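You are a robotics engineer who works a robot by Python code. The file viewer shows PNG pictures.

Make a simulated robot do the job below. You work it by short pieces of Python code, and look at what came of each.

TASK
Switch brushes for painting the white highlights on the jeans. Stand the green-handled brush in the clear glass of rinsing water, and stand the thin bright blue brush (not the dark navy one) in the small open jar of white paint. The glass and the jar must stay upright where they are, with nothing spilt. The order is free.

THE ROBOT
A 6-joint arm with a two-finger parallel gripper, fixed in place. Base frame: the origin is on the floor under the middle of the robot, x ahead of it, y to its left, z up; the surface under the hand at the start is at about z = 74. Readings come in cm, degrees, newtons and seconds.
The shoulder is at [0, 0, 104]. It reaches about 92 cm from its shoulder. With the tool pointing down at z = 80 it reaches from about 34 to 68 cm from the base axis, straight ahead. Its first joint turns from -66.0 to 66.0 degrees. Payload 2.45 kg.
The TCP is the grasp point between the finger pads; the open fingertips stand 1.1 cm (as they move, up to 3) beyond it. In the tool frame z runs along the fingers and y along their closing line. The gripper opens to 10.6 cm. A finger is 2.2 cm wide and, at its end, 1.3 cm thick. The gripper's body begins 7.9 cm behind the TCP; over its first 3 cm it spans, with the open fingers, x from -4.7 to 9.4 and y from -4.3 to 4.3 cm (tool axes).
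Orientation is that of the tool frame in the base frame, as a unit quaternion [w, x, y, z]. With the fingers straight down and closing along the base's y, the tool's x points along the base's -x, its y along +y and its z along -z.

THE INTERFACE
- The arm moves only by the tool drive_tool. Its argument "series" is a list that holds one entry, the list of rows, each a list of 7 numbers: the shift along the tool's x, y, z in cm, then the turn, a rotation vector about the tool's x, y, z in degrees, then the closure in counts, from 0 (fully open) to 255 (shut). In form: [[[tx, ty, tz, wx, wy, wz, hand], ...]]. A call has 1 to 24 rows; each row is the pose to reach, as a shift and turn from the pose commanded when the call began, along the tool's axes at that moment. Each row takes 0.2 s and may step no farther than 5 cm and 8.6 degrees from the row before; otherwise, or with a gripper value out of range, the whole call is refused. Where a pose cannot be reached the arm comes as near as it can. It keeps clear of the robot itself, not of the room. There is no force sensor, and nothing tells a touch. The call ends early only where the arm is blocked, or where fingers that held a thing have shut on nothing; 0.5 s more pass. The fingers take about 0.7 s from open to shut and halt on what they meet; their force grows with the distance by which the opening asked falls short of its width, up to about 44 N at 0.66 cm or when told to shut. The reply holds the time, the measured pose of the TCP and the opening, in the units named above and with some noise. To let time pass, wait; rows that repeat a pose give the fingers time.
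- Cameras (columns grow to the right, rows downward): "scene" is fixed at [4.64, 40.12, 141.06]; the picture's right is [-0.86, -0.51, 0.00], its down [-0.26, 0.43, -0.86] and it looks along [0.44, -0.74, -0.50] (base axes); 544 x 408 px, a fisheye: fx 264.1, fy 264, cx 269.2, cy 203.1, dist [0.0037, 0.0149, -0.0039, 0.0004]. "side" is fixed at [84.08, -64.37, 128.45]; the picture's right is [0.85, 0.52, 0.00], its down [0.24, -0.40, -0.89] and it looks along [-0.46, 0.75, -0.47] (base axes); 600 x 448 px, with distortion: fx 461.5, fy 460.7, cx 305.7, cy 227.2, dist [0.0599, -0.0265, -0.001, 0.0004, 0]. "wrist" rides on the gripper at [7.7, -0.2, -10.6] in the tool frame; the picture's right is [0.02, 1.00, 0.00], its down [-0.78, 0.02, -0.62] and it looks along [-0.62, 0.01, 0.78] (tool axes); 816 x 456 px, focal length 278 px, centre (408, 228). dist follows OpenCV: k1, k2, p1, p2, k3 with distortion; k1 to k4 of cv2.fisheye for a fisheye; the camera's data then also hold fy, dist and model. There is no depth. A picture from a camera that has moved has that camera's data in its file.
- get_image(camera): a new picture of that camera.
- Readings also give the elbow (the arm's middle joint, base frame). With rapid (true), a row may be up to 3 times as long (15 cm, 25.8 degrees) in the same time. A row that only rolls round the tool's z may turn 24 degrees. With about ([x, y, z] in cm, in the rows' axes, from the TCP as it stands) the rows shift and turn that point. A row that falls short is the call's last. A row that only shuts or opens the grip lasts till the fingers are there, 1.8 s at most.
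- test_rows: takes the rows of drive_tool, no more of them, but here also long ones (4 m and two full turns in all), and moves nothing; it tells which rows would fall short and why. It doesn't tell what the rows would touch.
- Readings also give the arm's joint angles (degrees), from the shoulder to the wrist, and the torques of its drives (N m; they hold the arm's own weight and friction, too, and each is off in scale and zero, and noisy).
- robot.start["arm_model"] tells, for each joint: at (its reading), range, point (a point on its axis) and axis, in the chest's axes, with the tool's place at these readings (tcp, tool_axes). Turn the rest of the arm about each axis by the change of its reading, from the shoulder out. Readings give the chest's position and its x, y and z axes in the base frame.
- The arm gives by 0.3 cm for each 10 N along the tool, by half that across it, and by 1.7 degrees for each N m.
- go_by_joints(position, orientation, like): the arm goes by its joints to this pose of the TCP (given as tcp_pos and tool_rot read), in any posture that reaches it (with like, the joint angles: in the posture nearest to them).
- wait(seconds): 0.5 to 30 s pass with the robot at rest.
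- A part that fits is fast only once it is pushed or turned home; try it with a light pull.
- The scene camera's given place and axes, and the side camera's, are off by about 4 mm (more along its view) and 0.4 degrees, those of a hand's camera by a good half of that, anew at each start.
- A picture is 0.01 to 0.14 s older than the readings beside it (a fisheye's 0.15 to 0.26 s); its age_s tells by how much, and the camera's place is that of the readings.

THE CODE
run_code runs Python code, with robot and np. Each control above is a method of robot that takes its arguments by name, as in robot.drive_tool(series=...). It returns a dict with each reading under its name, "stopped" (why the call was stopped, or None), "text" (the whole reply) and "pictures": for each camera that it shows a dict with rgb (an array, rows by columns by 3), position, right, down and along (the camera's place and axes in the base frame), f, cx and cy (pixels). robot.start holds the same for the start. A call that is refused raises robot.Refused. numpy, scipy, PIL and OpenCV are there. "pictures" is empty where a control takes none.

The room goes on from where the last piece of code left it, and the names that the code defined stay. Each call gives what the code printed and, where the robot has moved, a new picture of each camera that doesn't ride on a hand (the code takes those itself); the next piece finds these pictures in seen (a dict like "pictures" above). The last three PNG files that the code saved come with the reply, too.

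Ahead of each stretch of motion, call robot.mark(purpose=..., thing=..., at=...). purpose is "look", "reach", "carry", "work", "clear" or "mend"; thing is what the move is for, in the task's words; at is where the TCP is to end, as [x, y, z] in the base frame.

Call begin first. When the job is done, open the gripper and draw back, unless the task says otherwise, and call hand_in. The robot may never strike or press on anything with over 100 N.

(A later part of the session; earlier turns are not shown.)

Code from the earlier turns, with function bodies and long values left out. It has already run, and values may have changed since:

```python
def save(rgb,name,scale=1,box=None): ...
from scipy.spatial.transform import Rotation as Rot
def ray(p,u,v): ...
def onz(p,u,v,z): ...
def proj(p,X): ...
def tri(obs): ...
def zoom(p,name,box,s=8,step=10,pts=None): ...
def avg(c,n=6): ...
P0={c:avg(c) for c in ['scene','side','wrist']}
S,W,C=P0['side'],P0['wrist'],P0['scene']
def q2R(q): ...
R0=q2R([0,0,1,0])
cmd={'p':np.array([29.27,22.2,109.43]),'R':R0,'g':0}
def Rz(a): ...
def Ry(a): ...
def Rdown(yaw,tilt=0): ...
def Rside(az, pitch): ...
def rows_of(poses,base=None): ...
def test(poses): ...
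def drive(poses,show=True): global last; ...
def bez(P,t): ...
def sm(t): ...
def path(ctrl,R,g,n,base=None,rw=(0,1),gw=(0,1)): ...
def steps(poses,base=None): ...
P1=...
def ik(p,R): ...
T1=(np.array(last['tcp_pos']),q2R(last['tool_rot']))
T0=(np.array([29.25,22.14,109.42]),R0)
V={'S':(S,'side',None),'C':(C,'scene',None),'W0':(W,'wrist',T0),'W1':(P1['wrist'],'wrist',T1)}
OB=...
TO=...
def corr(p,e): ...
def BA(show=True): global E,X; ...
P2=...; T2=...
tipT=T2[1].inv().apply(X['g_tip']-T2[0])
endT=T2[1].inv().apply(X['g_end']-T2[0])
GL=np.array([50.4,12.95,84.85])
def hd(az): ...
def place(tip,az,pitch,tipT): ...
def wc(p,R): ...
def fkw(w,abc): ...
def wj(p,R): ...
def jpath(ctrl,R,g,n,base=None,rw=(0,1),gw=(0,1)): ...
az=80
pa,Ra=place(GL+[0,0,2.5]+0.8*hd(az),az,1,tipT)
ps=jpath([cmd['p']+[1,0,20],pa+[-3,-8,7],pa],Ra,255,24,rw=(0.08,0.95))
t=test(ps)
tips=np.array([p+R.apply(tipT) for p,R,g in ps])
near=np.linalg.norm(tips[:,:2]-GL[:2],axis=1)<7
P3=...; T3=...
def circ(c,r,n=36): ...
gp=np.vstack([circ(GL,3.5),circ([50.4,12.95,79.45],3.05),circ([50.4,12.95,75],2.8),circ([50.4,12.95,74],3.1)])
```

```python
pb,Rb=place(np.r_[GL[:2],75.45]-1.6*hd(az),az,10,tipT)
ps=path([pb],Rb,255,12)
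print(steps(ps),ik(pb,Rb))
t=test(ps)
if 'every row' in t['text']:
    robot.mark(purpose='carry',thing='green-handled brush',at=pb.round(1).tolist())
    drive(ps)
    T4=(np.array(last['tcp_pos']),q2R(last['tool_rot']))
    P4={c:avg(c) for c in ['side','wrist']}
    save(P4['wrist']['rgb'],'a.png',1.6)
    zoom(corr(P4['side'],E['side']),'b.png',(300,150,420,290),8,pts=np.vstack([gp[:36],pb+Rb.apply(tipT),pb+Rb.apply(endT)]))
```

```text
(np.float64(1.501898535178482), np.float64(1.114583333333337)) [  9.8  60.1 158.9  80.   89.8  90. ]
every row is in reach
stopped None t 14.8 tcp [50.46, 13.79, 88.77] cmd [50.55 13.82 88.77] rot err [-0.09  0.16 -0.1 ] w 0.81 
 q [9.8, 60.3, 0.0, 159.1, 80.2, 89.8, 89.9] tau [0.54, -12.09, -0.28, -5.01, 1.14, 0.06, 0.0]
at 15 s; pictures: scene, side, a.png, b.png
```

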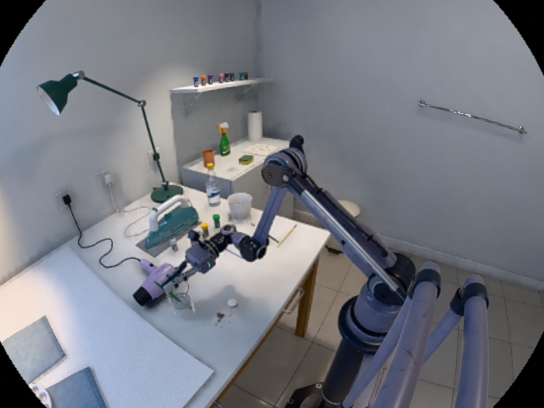

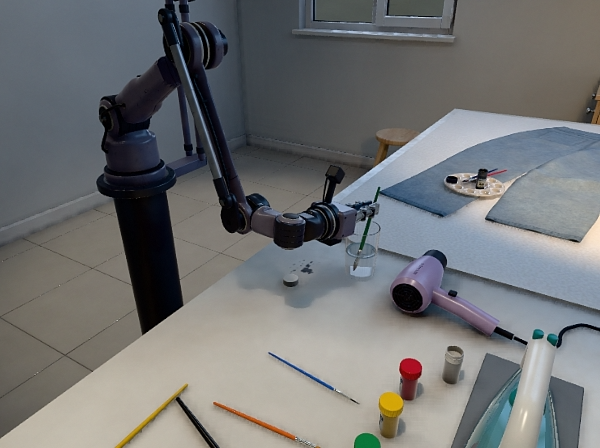

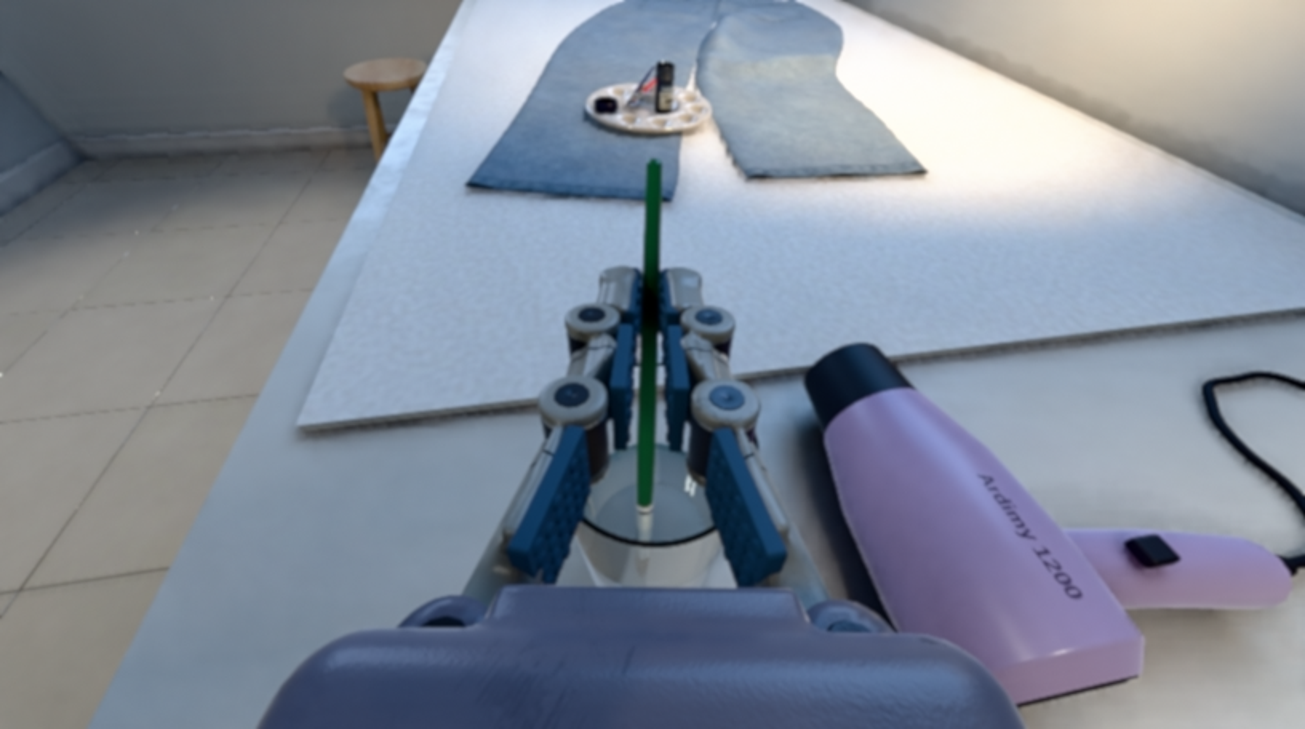

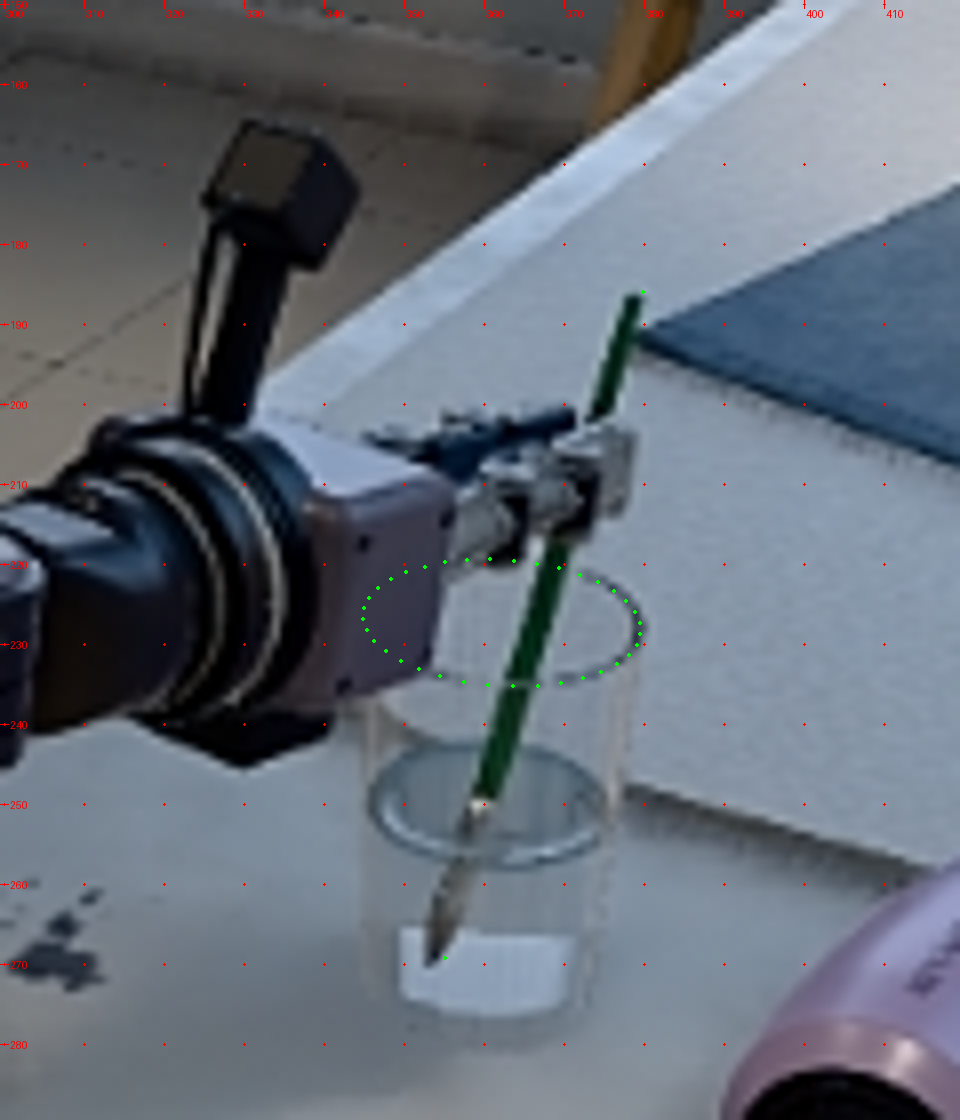

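```python
pc=pb-Rb.apply([0,0,8])+[0,0,1.5]
b=dict(cmd,g=185)
ps=[(pb,Rb,185)]+path([pc],Rb,185,7,base=b)
t=test(ps)
if 'every row' in t['text']:
    robot.mark(purpose='clear',thing='green-handled brush',at=pc.round(1).tolist())
    drive(ps)
    T5=(np.array(last['tcp_pos']),q2R(last['tool_rot']))
    P5={c:avg(c) for c in ['side','wrist']}
    save(P5['wrist']['rgb'],'a.png',1.6)
    zoom(corr(P5['side'],E['side']),'b.png',(300,150,420,290),8,pts=gp[:36])
zoom(P2['wrist'],'c.png',(670,90,816,245),7)
```

```text
every row is in reach
stopped None t 16.9 tcp [49.17, 6.17, 91.63] cmd [49.18  6.06 91.66] rot err [-0.09  0.16 -0.1 ] w 2.93 
 q [19.2, 55.9, 0.0, 155.0, 80.1, 99.1, 88.3] tau [-0.13, -12.12, 0.07, -5.87, 1.11, 0.08, 0.02]
at 17 s; pictures: scene, side, a.png, b.png, c.png
```

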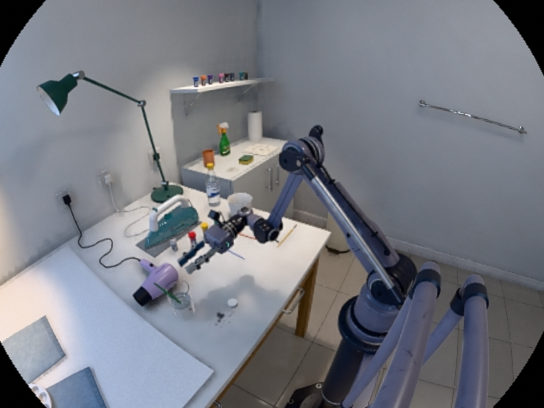

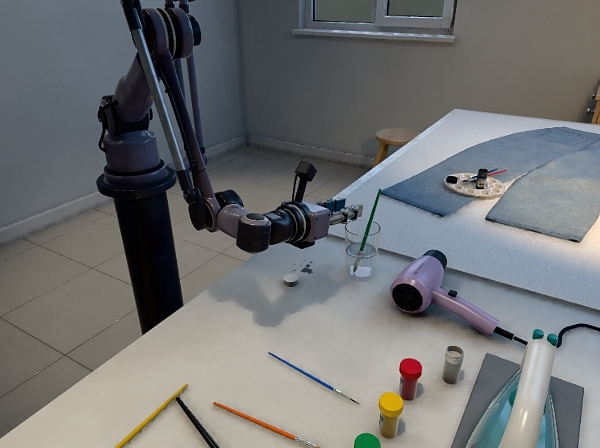

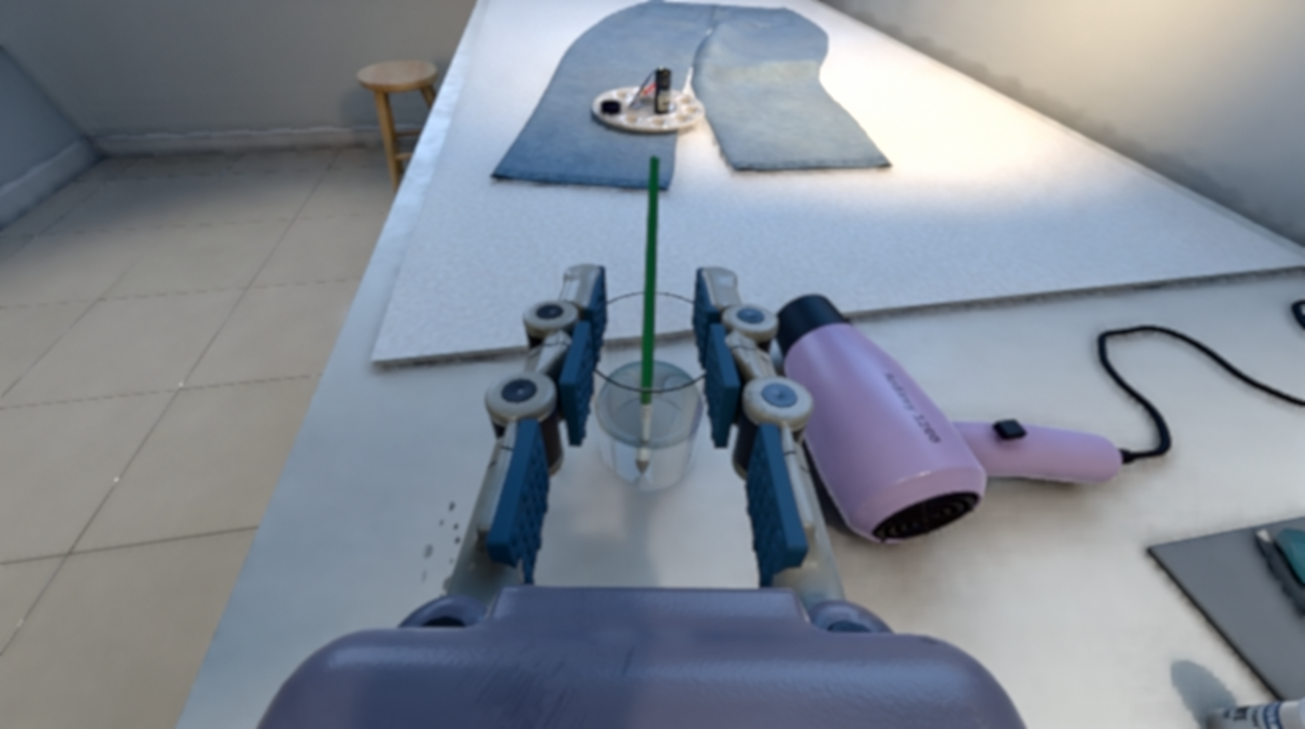

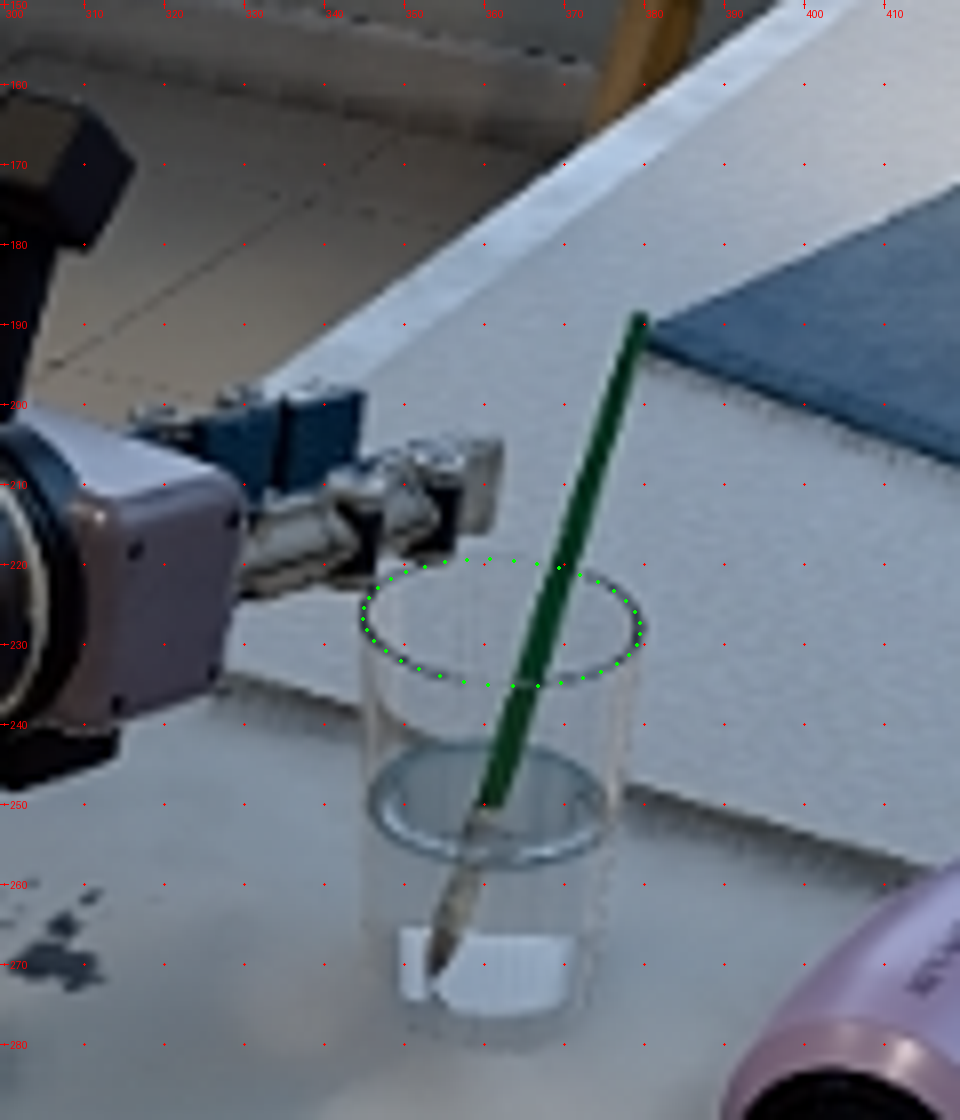

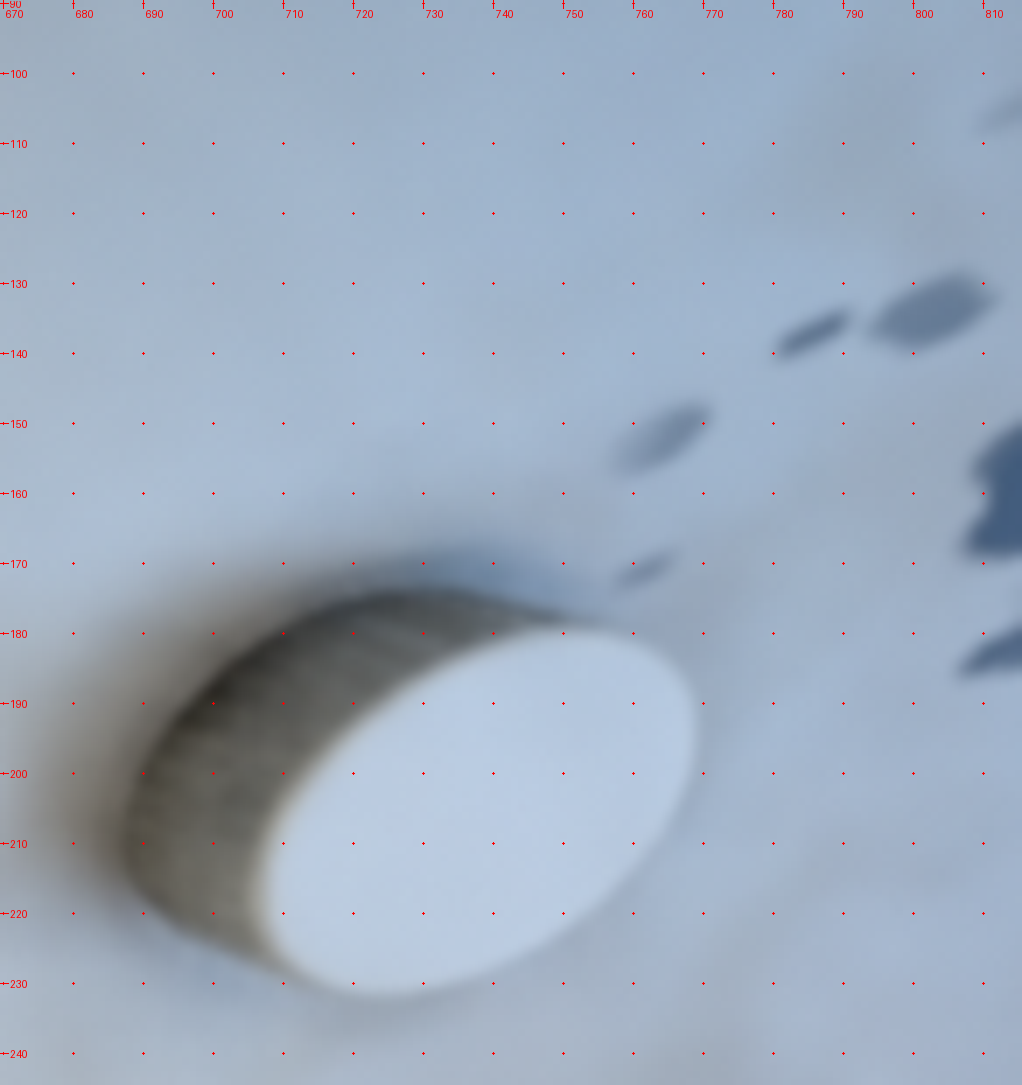

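```python
bd=X['b_tip']-X['b_end']; bd[2]=0; bd/=np.linalg.norm(bd); yb=np.degrees(np.arctan2(bd[1],bd[0]))
Rb_=Rdown(yb); Bp=X['b_end']+7.0*bd; Bp[2]=77.0
Hb=Bp+[0,0,4]
ps=jpath([cmd['p']+[-0.5,-9,1.5],Hb+[0,0,8],Hb],Rb_,185,18,rw=(0,0.95))
print(steps(ps),yb,Bp)
for p,R,g in ps[1::2]: print(p.round(1),wc(p,R).round(1),ik(p,R))
t=test(ps)
if 'every row' in t['text'] and steps(ps)[1]<8.6:
    robot.mark(purpose='reach',thing='thin bright blue brush',at=Bp.round(1).tolist())
    drive(ps)
    T6=(np.array(last['tcp_pos']),q2R(last['tool_rot']))
    P6={c:avg(c) for c in ['side','wrist','scene']}
    save(P6['wrist']['rgb'],'a.png',1.6)
    fc=lambda T,h,z=3.0:[T[0]+T[1].apply([sx*1.08,sy*h,z]) for sx in(-1,1) for sy in(-1,1)]
    pts=np.array(fc(T6,1.5)+[X['b_end'],X['b_fer'],X['b_tip'],X['jar'],X['red'],X['yel']])
    zoom(corr(P6['side'],E['side']),'b.png',(255,305,375,415),9,pts=pts)
    zoom(corr(P6['wrist'],E['wrist']),'c.png',(350,10,580,340),4,pts=pts)
```

```text
(np.float64(2.754400898663599), np.float64(11.131747735783133)) -5.49165825309452 [ 55.16635576 -17.99812083  77.        ]
[49.2  5.1 91.8] [ 44.9 -16.5  96.9] [ 20.2  53.3 153.5  76.8  98.8  84.6]
[49.3  2.4 92. ] [ 44.3 -18.1 100.1] [ 22.2  48.  149.5  68.8  97.9  74.4]
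[50.  -1.8 91.7] [ 44.6 -20.1 103.9] [ 24.3  43.2 142.6  57.3  96.6  59.8]
[51.2 -6.8 90.7] [ 46.4 -21.8 107. ] [ 25.1  41.8 134.8  43.8  95.   42.8]
[ 52.8 -11.7  88.9] [ 49.3 -22.5 108.4] [ 24.5  44.1 128.6  29.9  93.4  25.2]
[ 54.1 -15.3  86.4] [ 52.3 -21.7 108. ] [ 22.6  48.1 125.7  17.1  92.    9. ]
[ 54.9 -17.3  83.8] [ 54.2 -20.  106.3] [ 20.2  51.9 126.1   6.9  90.8  -3.8]
[ 55.1 -17.9  81.8] [ 55.1 -18.3 104.4] [ 18.4  54.4 128.1   0.9  90.1 -11.4]
[ 55.2 -18.   81. ] [ 55.2 -18.  103.6] [ 18.1  55.3 129.1   0.   90.  -12.6]
every row is in reach
at 17 s; pictures: scene, side
```

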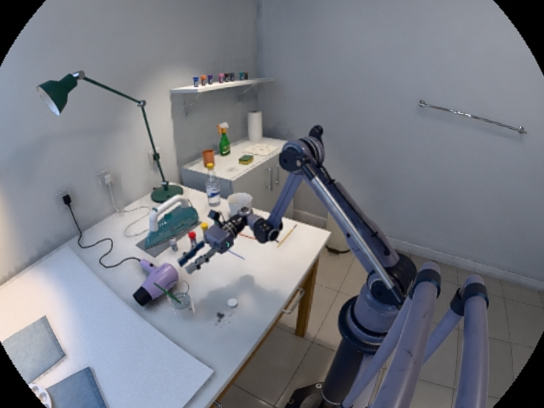

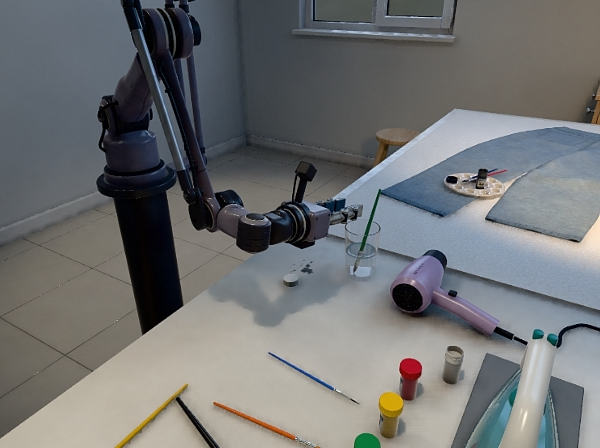

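```python
ps=jpath([cmd['p']+[-0.5,-9,1.5],Hb+[0,0,8],Hb],Rb_,185,24,rw=(0,0.96))
print(steps(ps))
if steps(ps)[1]<8.6:
    robot.mark(purpose='reach',thing='thin bright blue brush',at=Bp.round(1).tolist())
    drive(ps)
    T6=(np.array(last['tcp_pos']),q2R(last['tool_rot']))
    P6={c:avg(c) for c in ['side','wrist','scene']}
    save(P6['wrist']['rgb'],'a.png',1.6)
    fc=lambda T,h,z=3.0:[T[0]+T[1].apply([sx*1.08,sy*h,z]) for sx in(-1,1) for sy in(-1,1)]
    pts=np.array(fc(T6,1.5)+[X['b_end'],X['b_fer'],X['b_tip'],X['jar'],X['red'],X['yel']])
    zoom(corr(P6['side'],E['side']),'b.png',(255,305,375,415),9,pts=pts)
    zoom(corr(P6['wrist'],E['wrist']),'c.png',(350,10,580,380),4,pts=pts)
```

```text
(np.float64(2.064523094685051), np.float64(8.263637685103234))
stopped None t 22.0 tcp [55.24, -17.92, 81.06] cmd [ 55.17 -18.    81.  ] rot err [ 0.11 -0.12  0.01] w 2.93 
 q [17.9, 55.3, 0.0, 129.2, -0.1, 89.8, -12.4] tau [-0.2, -13.85, -0.32, -9.16, 0.04, 0.07, 0.06]
at 22 s; pictures: scene, side, a.png, b.png, c.png
```

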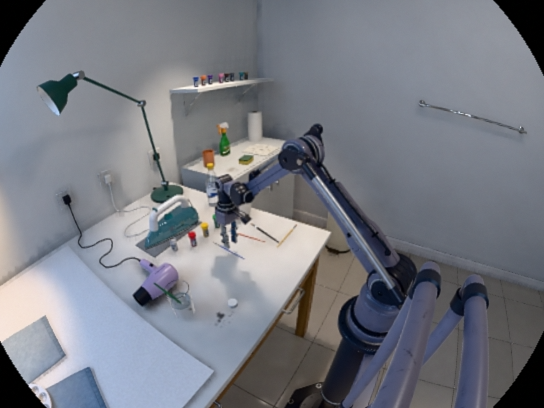

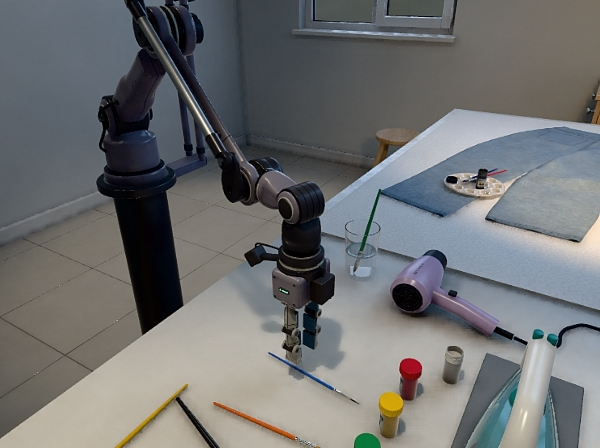

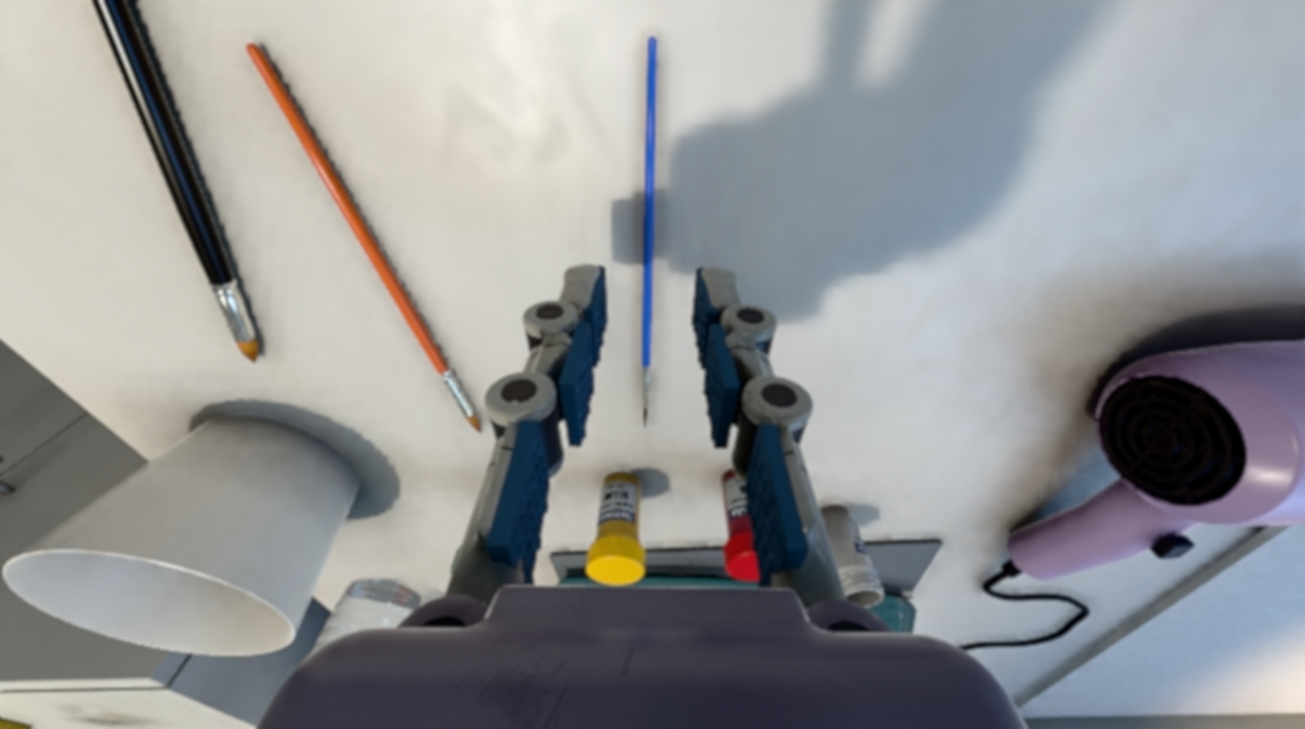

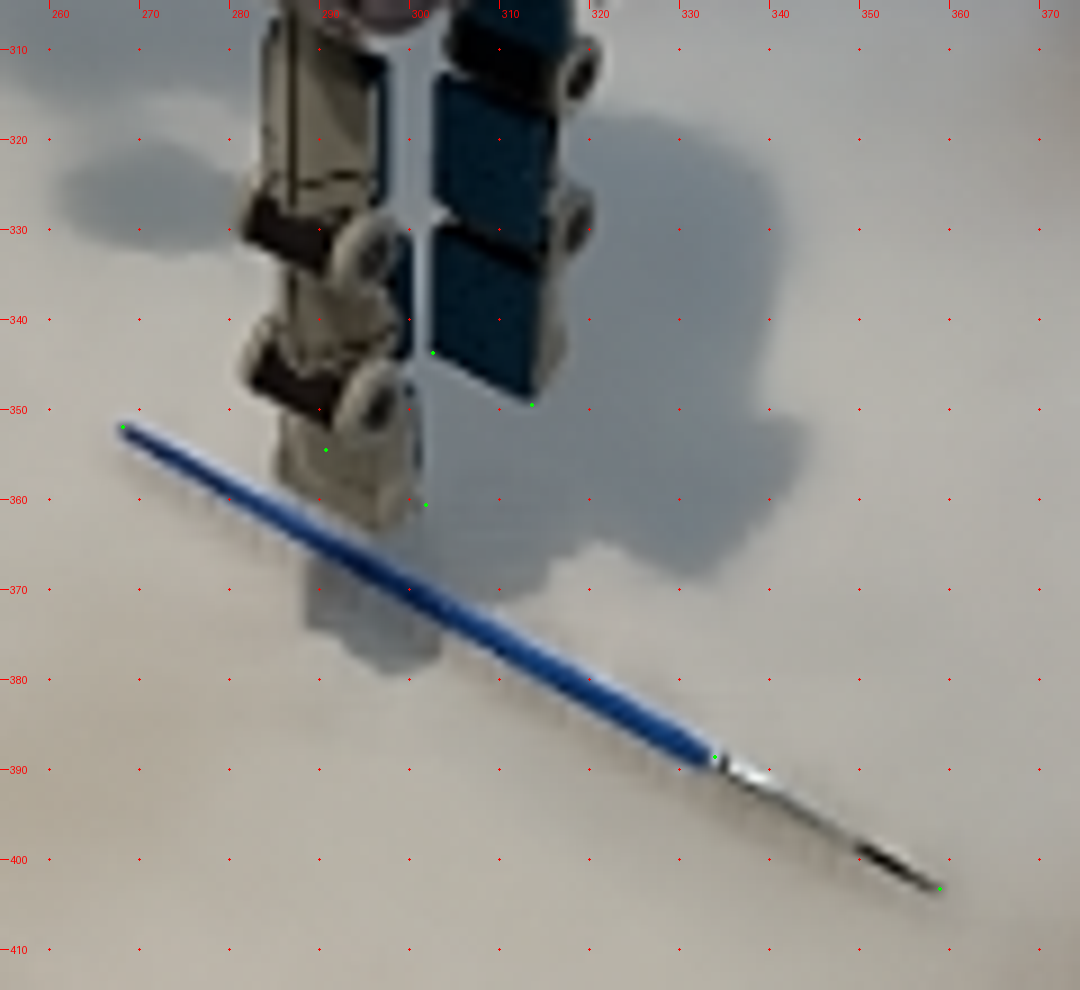

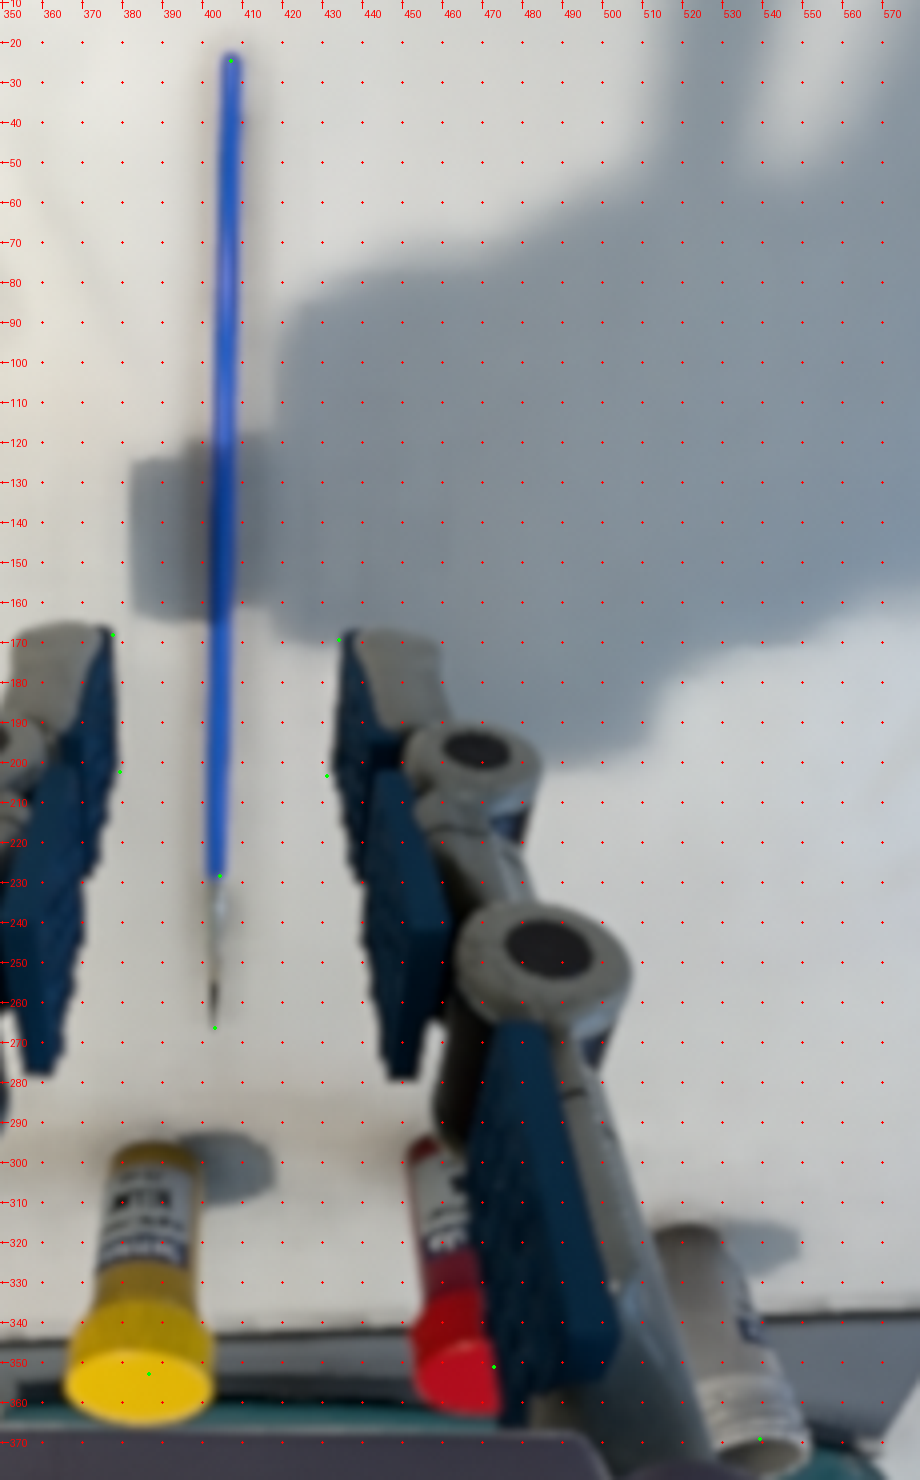

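```python
V['W6']=(P6['wrist'],'wrist',T6); V['W2']=(P2['wrist'],'wrist',T2)
OB['b_end']['W6']=(407.3,23.5); OB['b_fer']['W6']=(403.7,228.7); OB['b_tip']['W6']=(402.9,266.3); OB['yel']['W6']=(384.3,356.2); OB['jar']['W6']=(540,373.8); OB['o_end']['W6']=(157,28)
OB['lid']['W2']=(737.3,206); OB['s5']={'W1':(706.3,105.5),'W2':(785.7,137.2)}; OB['s6']={'W1':(719.2,103),'W2':(802.5,134.2),'W0':(309.5,131)}
TO+=[('S',T6,-1,1,1.445,'a',313.5,349.2),('S',T6,1,1,1.445,'a',302.4,343.4)]
BA()
for T,P in [(T0,P0),(T1,P1),(T2,P2),(T3,P3),(T6,P6)]:
    p=P['wrist']; print(T[1].inv().apply(p['position']-T[0]).round(2),T[1].inv().apply(p['along']).round(4))
print([robot.get_image(camera='wrist').get('tcp_pos') for i in range(5)])
zoom(corr(P6['wrist'],E['wrist']),'a.png',(500,305,570,390),12,pts=np.vstack([circ(X['jar'],1.2,24),circ(np.r_[X['jar'][:2],74],1.35,24)]))
zoom(corr(P6['side'],E['side']),'b.png',(430,335,480,395),16,pts=np.vstack([circ(X['jar'],1.2,24),circ(np.r_[X['jar'][:2],74],1.35,24)]))
```

```text
cost 37.63475923397191 93 2.9290906948247084
{'side': array([ 0.1 ,  0.01,  0.15,  0.18,  0.08, -0.18]), 'scene': array([ 0.27,  0.4 , -0.27, -0.29,  0.12,  0.04]), 'wrist': array([ 0.24,  0.11, -0.06, -0.12, -0.14, -0.18])}
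g_end [ 26.47 -11.11  74.41] [0.06 0.06 0.16]
g_fer [ 38.14 -17.98  74.57] [0.07 0.06 0.16]
g_tip [ 42.08 -20.37  74.33] [0.07 0.07 0.16]
b_end [ 48.18 -17.33  74.25] [0.05 0.04 0.16]
b_fer [ 61.28 -18.57  74.31] [0.07 0.06 0.16]
b_tip [ 65.64 -19.02  74.25] [0.08 0.07 0.17]
o_end [ 47.43 -29.99  74.27] [0.05 0.06 0.16]
y_end [ 41.69 -29.44  74.27] [0.08 0.08 0.17]
lid [40.02  2.   75.12] [0.06 0.06 0.14]
stain [40.43  7.6  73.97] [0.07 0.07 0.15]
st2 [39.57 10.98 73.99] [0.08 0.07 0.14]
st3 [37.8  10.75 73.99] [0.08 0.08 0.14]
st4 [39.67  9.35 73.97] [0.08 0.07 0.14]
glassrim [50.4  12.89 84.96] [0.1  0.08 0.17]
water [50.34 13.02 79.51] [0.1  0.08 0.18]
jar [75.31 -6.8  79.45] [0.09 0.08 0.16]
red [ 70.83 -13.43  79.66] [0.1  0.17 0.21]
yel [ 70.89 -20.97  79.68] [0.09 0.07 0.16]
s5 [37.61  4.89 74.58] [0.19 0.28 0.31]
s6 [38.2   6.2  74.05] [0.07 0.07 0.14]
{'a': np.float64(2.960235069181179)} {'a': np.float64(0.14911617241707087)} [1.0562397  0.07246896]
[  7.68  -0.05 -10.52] [-0.6218  0.014   0.7831]
[  7.79  -0.25 -10.42] [-0.624   0.0124  0.7814]
[  7.58  -0.49 -10.7 ] [-0.6196  0.0157  0.7847]
[  7.74  -0.33 -10.92] [-0.6215  0.0143  0.7833]
[  7.84  -0.26 -10.37] [-0.6216  0.0152  0.7831]
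[None, None, None, None, None]
at 22 s; pictures: a.png, b.png
```

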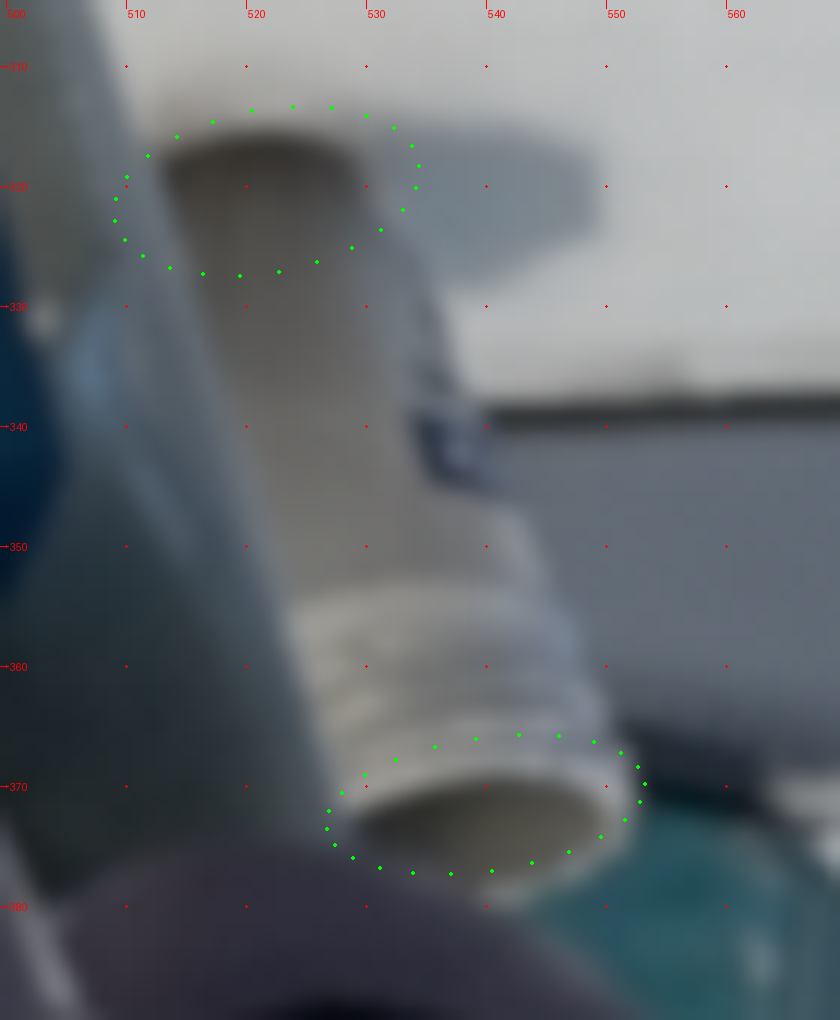

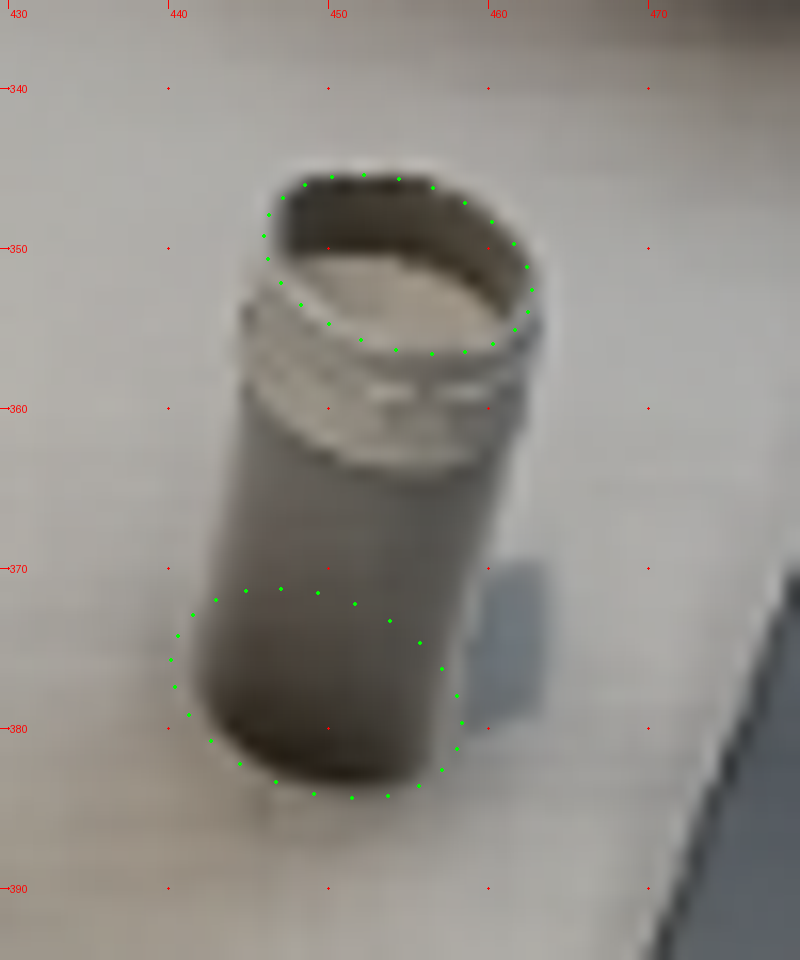

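```python
Bp=X['b_end']+7.3*bd; Bp[2]=76.95
ps=path([Bp],Rb_,195,8)+[(Bp,Rb_,255)]
robot.mark(purpose='reach',thing='thin bright blue brush',at=Bp.round(1).tolist())
drive(ps)
T7=(np.array(last['tcp_pos']),q2R(last['tool_rot']))
P7={c:avg(c) for c in ['side','wrist']}
save(P7['wrist']['rgb'],'a.png',1.6)
pts=np.array(fc((Bp,Rb_),.2)+[X['b_end'],X['b_fer'],X['b_tip']])
zoom(corr(P7['side'],E['side']),'b.png',(255,315,375,415),9,pts=pts)
zoom(corr(P7['wrist'],E['wrist']),'c.png',(340,20,480,330),4,pts=pts)
```

```text
stopped None t 24.3 tcp [55.38, -18.03, 76.85] cmd [ 55.45 -18.03  76.95] rot err [ 0.11 -0.12  0.01] w 0.44 
 q [18.0, 60.9, 0.0, 133.1, 0.0, 89.9, -12.4] tau [-0.08, -14.54, -0.24, -8.65, -0.01, -0.02, 0.02]
at 24 s; pictures: scene, side, a.png, b.png, c.png
```

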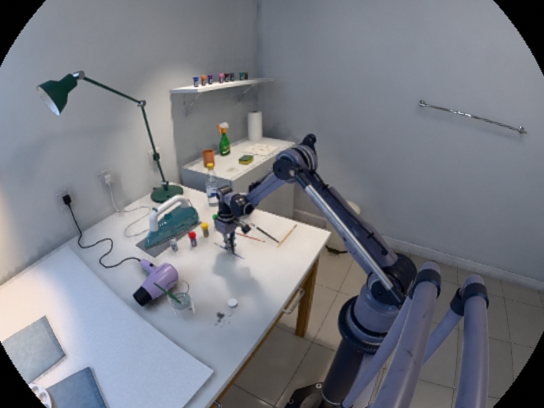

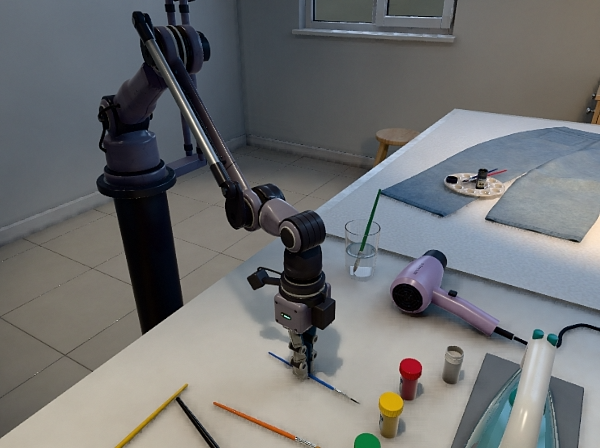

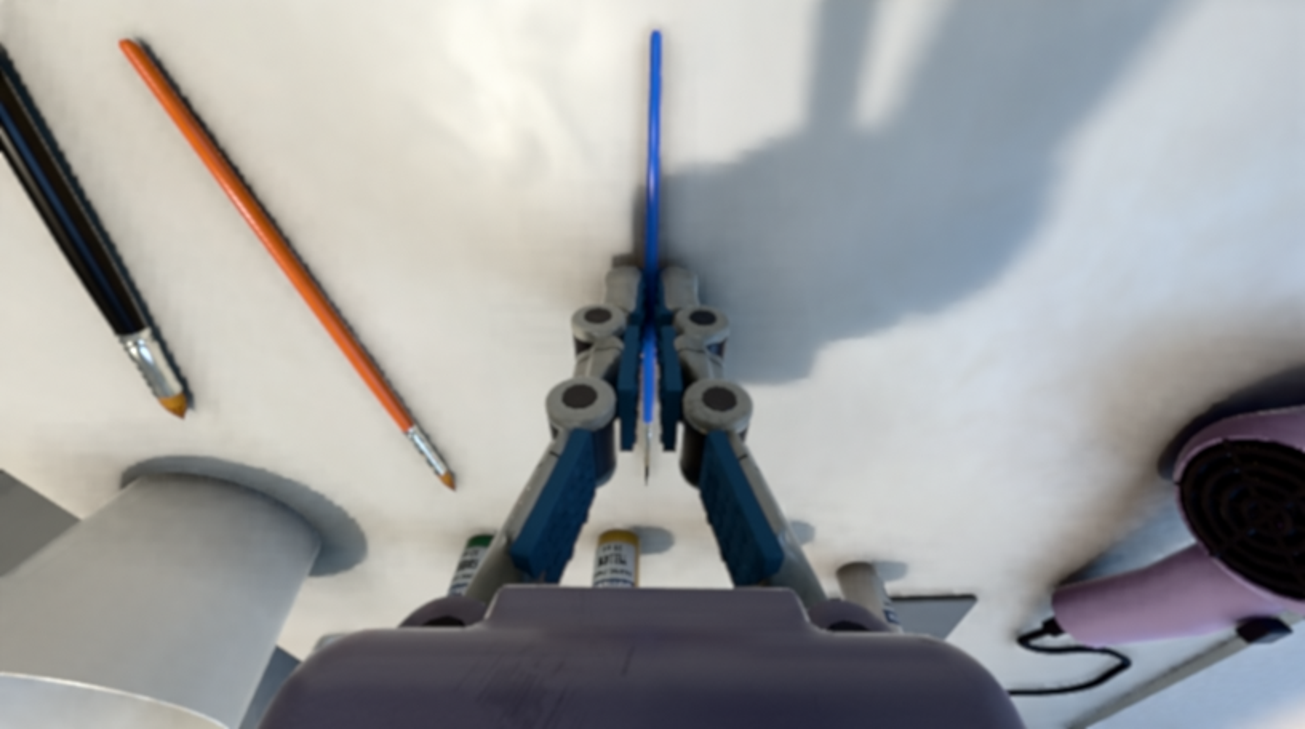

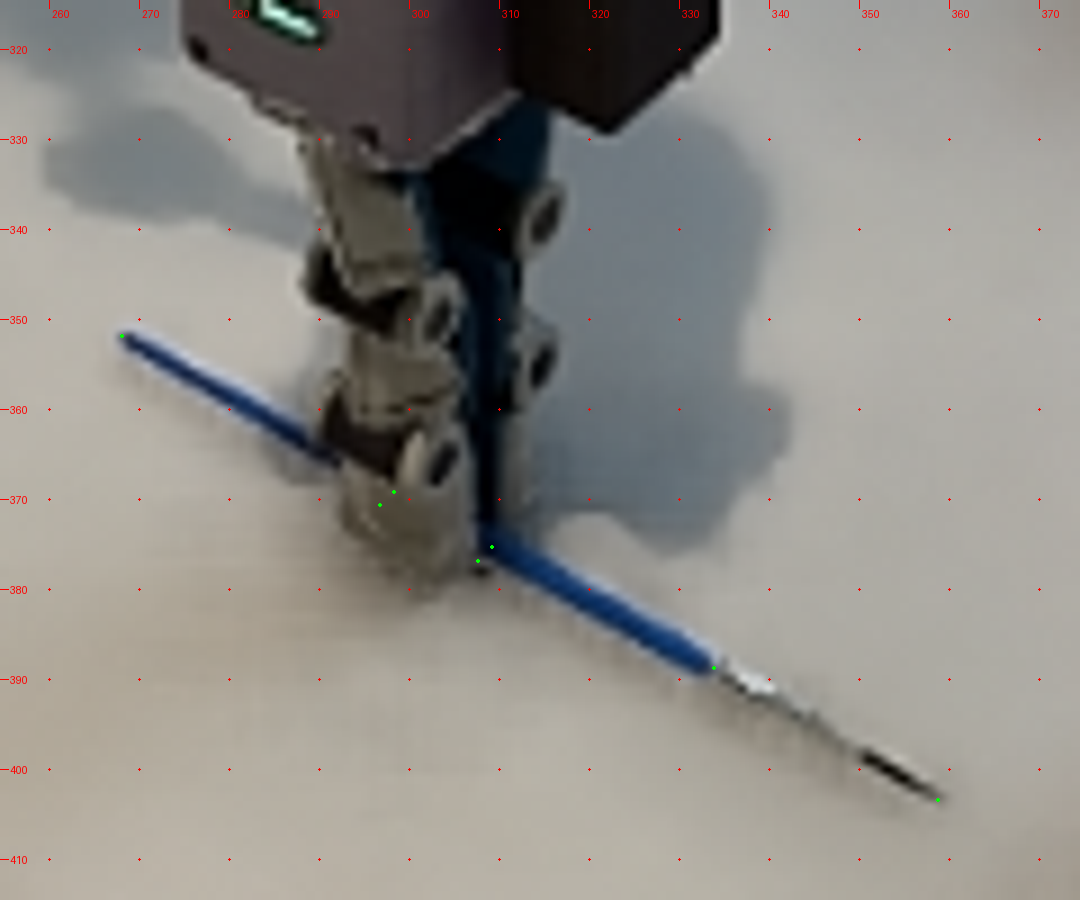

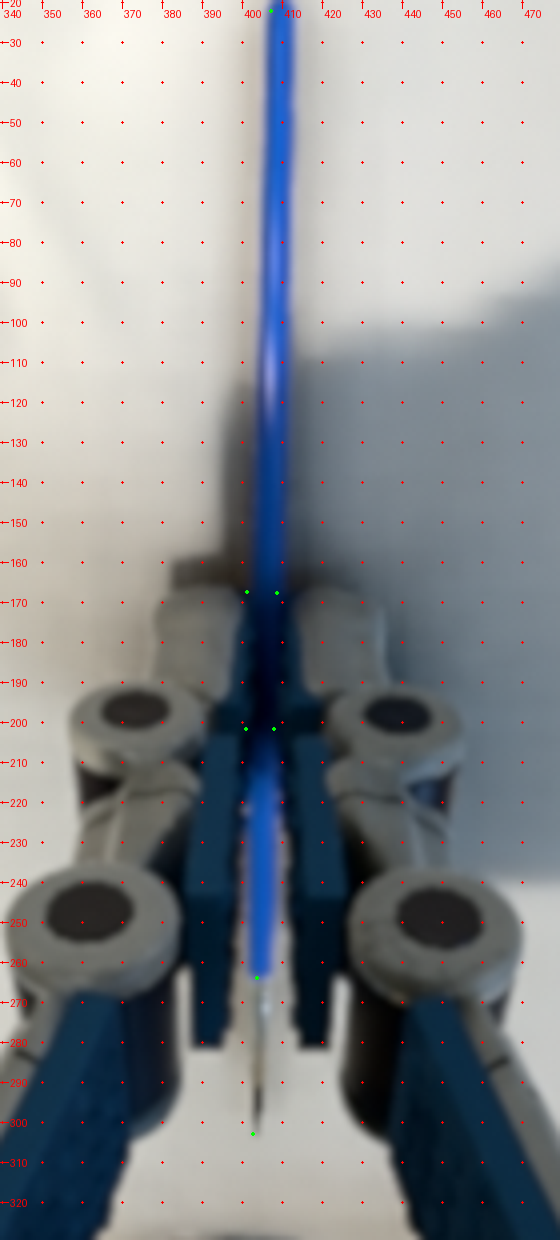

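```python
tipB=Rb_.inv().apply(X['b_tip']-Bp); endB=Rb_.inv().apply(X['b_end']-Bp); ferB=Rb_.inv().apply(X['b_fer']-Bp); print(tipB,endB)
J=np.array([75.33,-6.8,79.45])
az=20
pj,Rj=place(J+[0,0,1.5]+0.2*hd(az),az,8,tipB)
ps=jpath([cmd['p']+[0,0,17],pj+[-5,-3,7],pj],Rj,255,34,rw=(0.08,0.96))
print(steps(ps))
for p,R,g in ps[1::2]: print(p.round(1),(p+R.apply(tipB)).round(1),(p+R.apply(endB)).round(1),wc(p,R).round(1),ik(p,R))
pf,Rf=place(np.r_[J[:2],74.7]-0.4*hd(az),az,10,tipB); print(pf,ik(pf,Rf),ik(pf-Rf.apply([0,0,9])+[0,0,4],Rf))
test(ps[1::2]+[(pf,Rf,255),(pf-Rf.apply([0,0,9])+[0,0,4],Rf,100)])
Sc,Cc=corr(S,E['side']),corr(C,E['scene'])
print('iron top',tri([(Sc,545,335),(Cc,154,209)]))
for uv,y in [((322,329.5),-1.7),((334.5,319),1.7)]:
    o,d=ray(Sc,*uv); o=Rb_.inv().apply(o-Bp); d=Rb_.inv().apply(d); print(o+d*(y-o[1])/d[1])
```

```text
[-1.02383906e+01 -1.01877345e-02  2.70292711e+00] [ 7.30000000e+00 -1.21681771e-15  2.70045389e+00]
(np.float64(1.4706298942830347), np.float64(8.459421747937167))
[ 55.5 -18.   77.5] [ 65.6 -19.   74.8] [ 48.2 -17.3  74.8] [ 55.5 -18.  100.1] [ 18.   60.2 132.5   0.   90.  -12.5]
[ 55.5 -18.   78.8] [ 65.7 -19.1  76.2] [ 48.3 -17.2  76.1] [ 55.4 -18.1 101.4] [ 18.1  58.3 131.1   0.4  89.7 -11.9]
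[ 55.7 -17.9  80.9] [ 65.9 -19.6  78.6] [ 48.7 -16.5  77.9] [ 54.7 -18.6 103.5] [ 18.8  55.2 129.6   2.6  88.2  -8.7]
[ 56.2 -17.6  83.4] [ 66.2 -20.4  81.5] [ 49.5 -15.2  80.1] [ 53.7 -19.3 105.8] [ 19.8  51.4 127.9   6.3  85.6  -3.2]
[ 57.1 -17.1  86. ] [ 66.7 -21.4  84.6] [ 51.1 -13.5  82.5] [ 52.5 -20.1 107.9] [ 20.9  47.7 126.4  11.4  82.    4.4]
[ 58.3 -16.4  88.5] [ 67.1 -22.2  87.3] [ 53.5 -11.4  85. ] [ 51.4 -20.8 109.5] [ 22.   44.6 125.3  17.5  77.7  13.5]
[ 60.  -15.5  90.7] [ 67.5 -22.8  89.2] [56.6 -9.1 87.8] [ 50.4 -21.1 110.4] [ 22.7  42.5 125.2  24.4  72.9  23.7]
[ 62.  -14.3  92.5] [ 68.  -22.7  90. ] [60.2 -7.  90.6] [ 49.7 -21.1 110.3] [ 23.   41.8 126.2  31.8  67.7  34.7]
[ 64.1 -13.1  93.8] [ 68.6 -21.8  89.8] [63.9 -5.3 93.4] [ 49.5 -20.8 109.2] [ 22.7  42.4 128.2  39.4  62.3  46.1]
[ 66.3 -11.8  94.5] [ 69.6 -20.1  88.7] [67.4 -4.3 96. ] [ 49.7 -20.1 107.4] [ 22.   44.5 131.   47.   57.   57.4]
[ 68.4 -10.6  94.6] [ 70.7 -17.6  87. ] [70.5 -3.9 97.9] [ 50.2 -19.1 105. ] [ 20.9  47.6 134.1  54.3  51.9  68.2]
[70.3 -9.6 94.3] [ 72.  -14.8  85.3] [73.  -4.1 99.1] [ 50.9 -18.1 102.4] [ 19.5  51.5 137.   61.   47.2  78.1]
[71.8 -8.7 93.7] [ 73.2 -12.   83.8] [74.9 -4.6 99.6] [ 51.7 -17.   99.8] [ 18.2  55.4 139.5  66.8  43.1  86.7]
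[72.9 -8.  93. ] [74.2 -9.6 82.6] [76.3 -5.2 99.4] [ 52.3 -16.   97.6] [ 17.   59.  141.4  71.5  39.8  93.7]
[73.7 -7.5 92.2] [74.9 -7.8 81.7] [77.2 -5.8 99. ] [ 52.8 -15.3  95.8] [ 16.1  61.8 142.6  74.7  37.5  98.5]
[74.2 -7.3 91.7] [75.4 -6.9 81.2] [77.7 -6.  98.5] [ 53.2 -14.9  94.8] [ 15.7  63.6 143.2  76.3  36.4 100.9]
[74.3 -7.2 91.5] [75.5 -6.7 81. ] [77.8 -5.9 98.3] [ 53.3 -14.8  94.6] [ 15.5  64.1 143.1  76.4  36.3 101. ]
[74.12693252 -7.24872231 85.25220478] [ 15.6  72.4 147.4  73.1  36.8 103.6] [ 21.7  57.2 155.2  75.2  42.7 101. ]
every row is in reach
iron top (array([85.84, -8.66, 88.79]), [0.04, 0.04])
[-4.61070102 -1.7        -9.21984308]
[-4.42794179  1.7        -8.78313772]
at 24 s; pictures: scene, side
```

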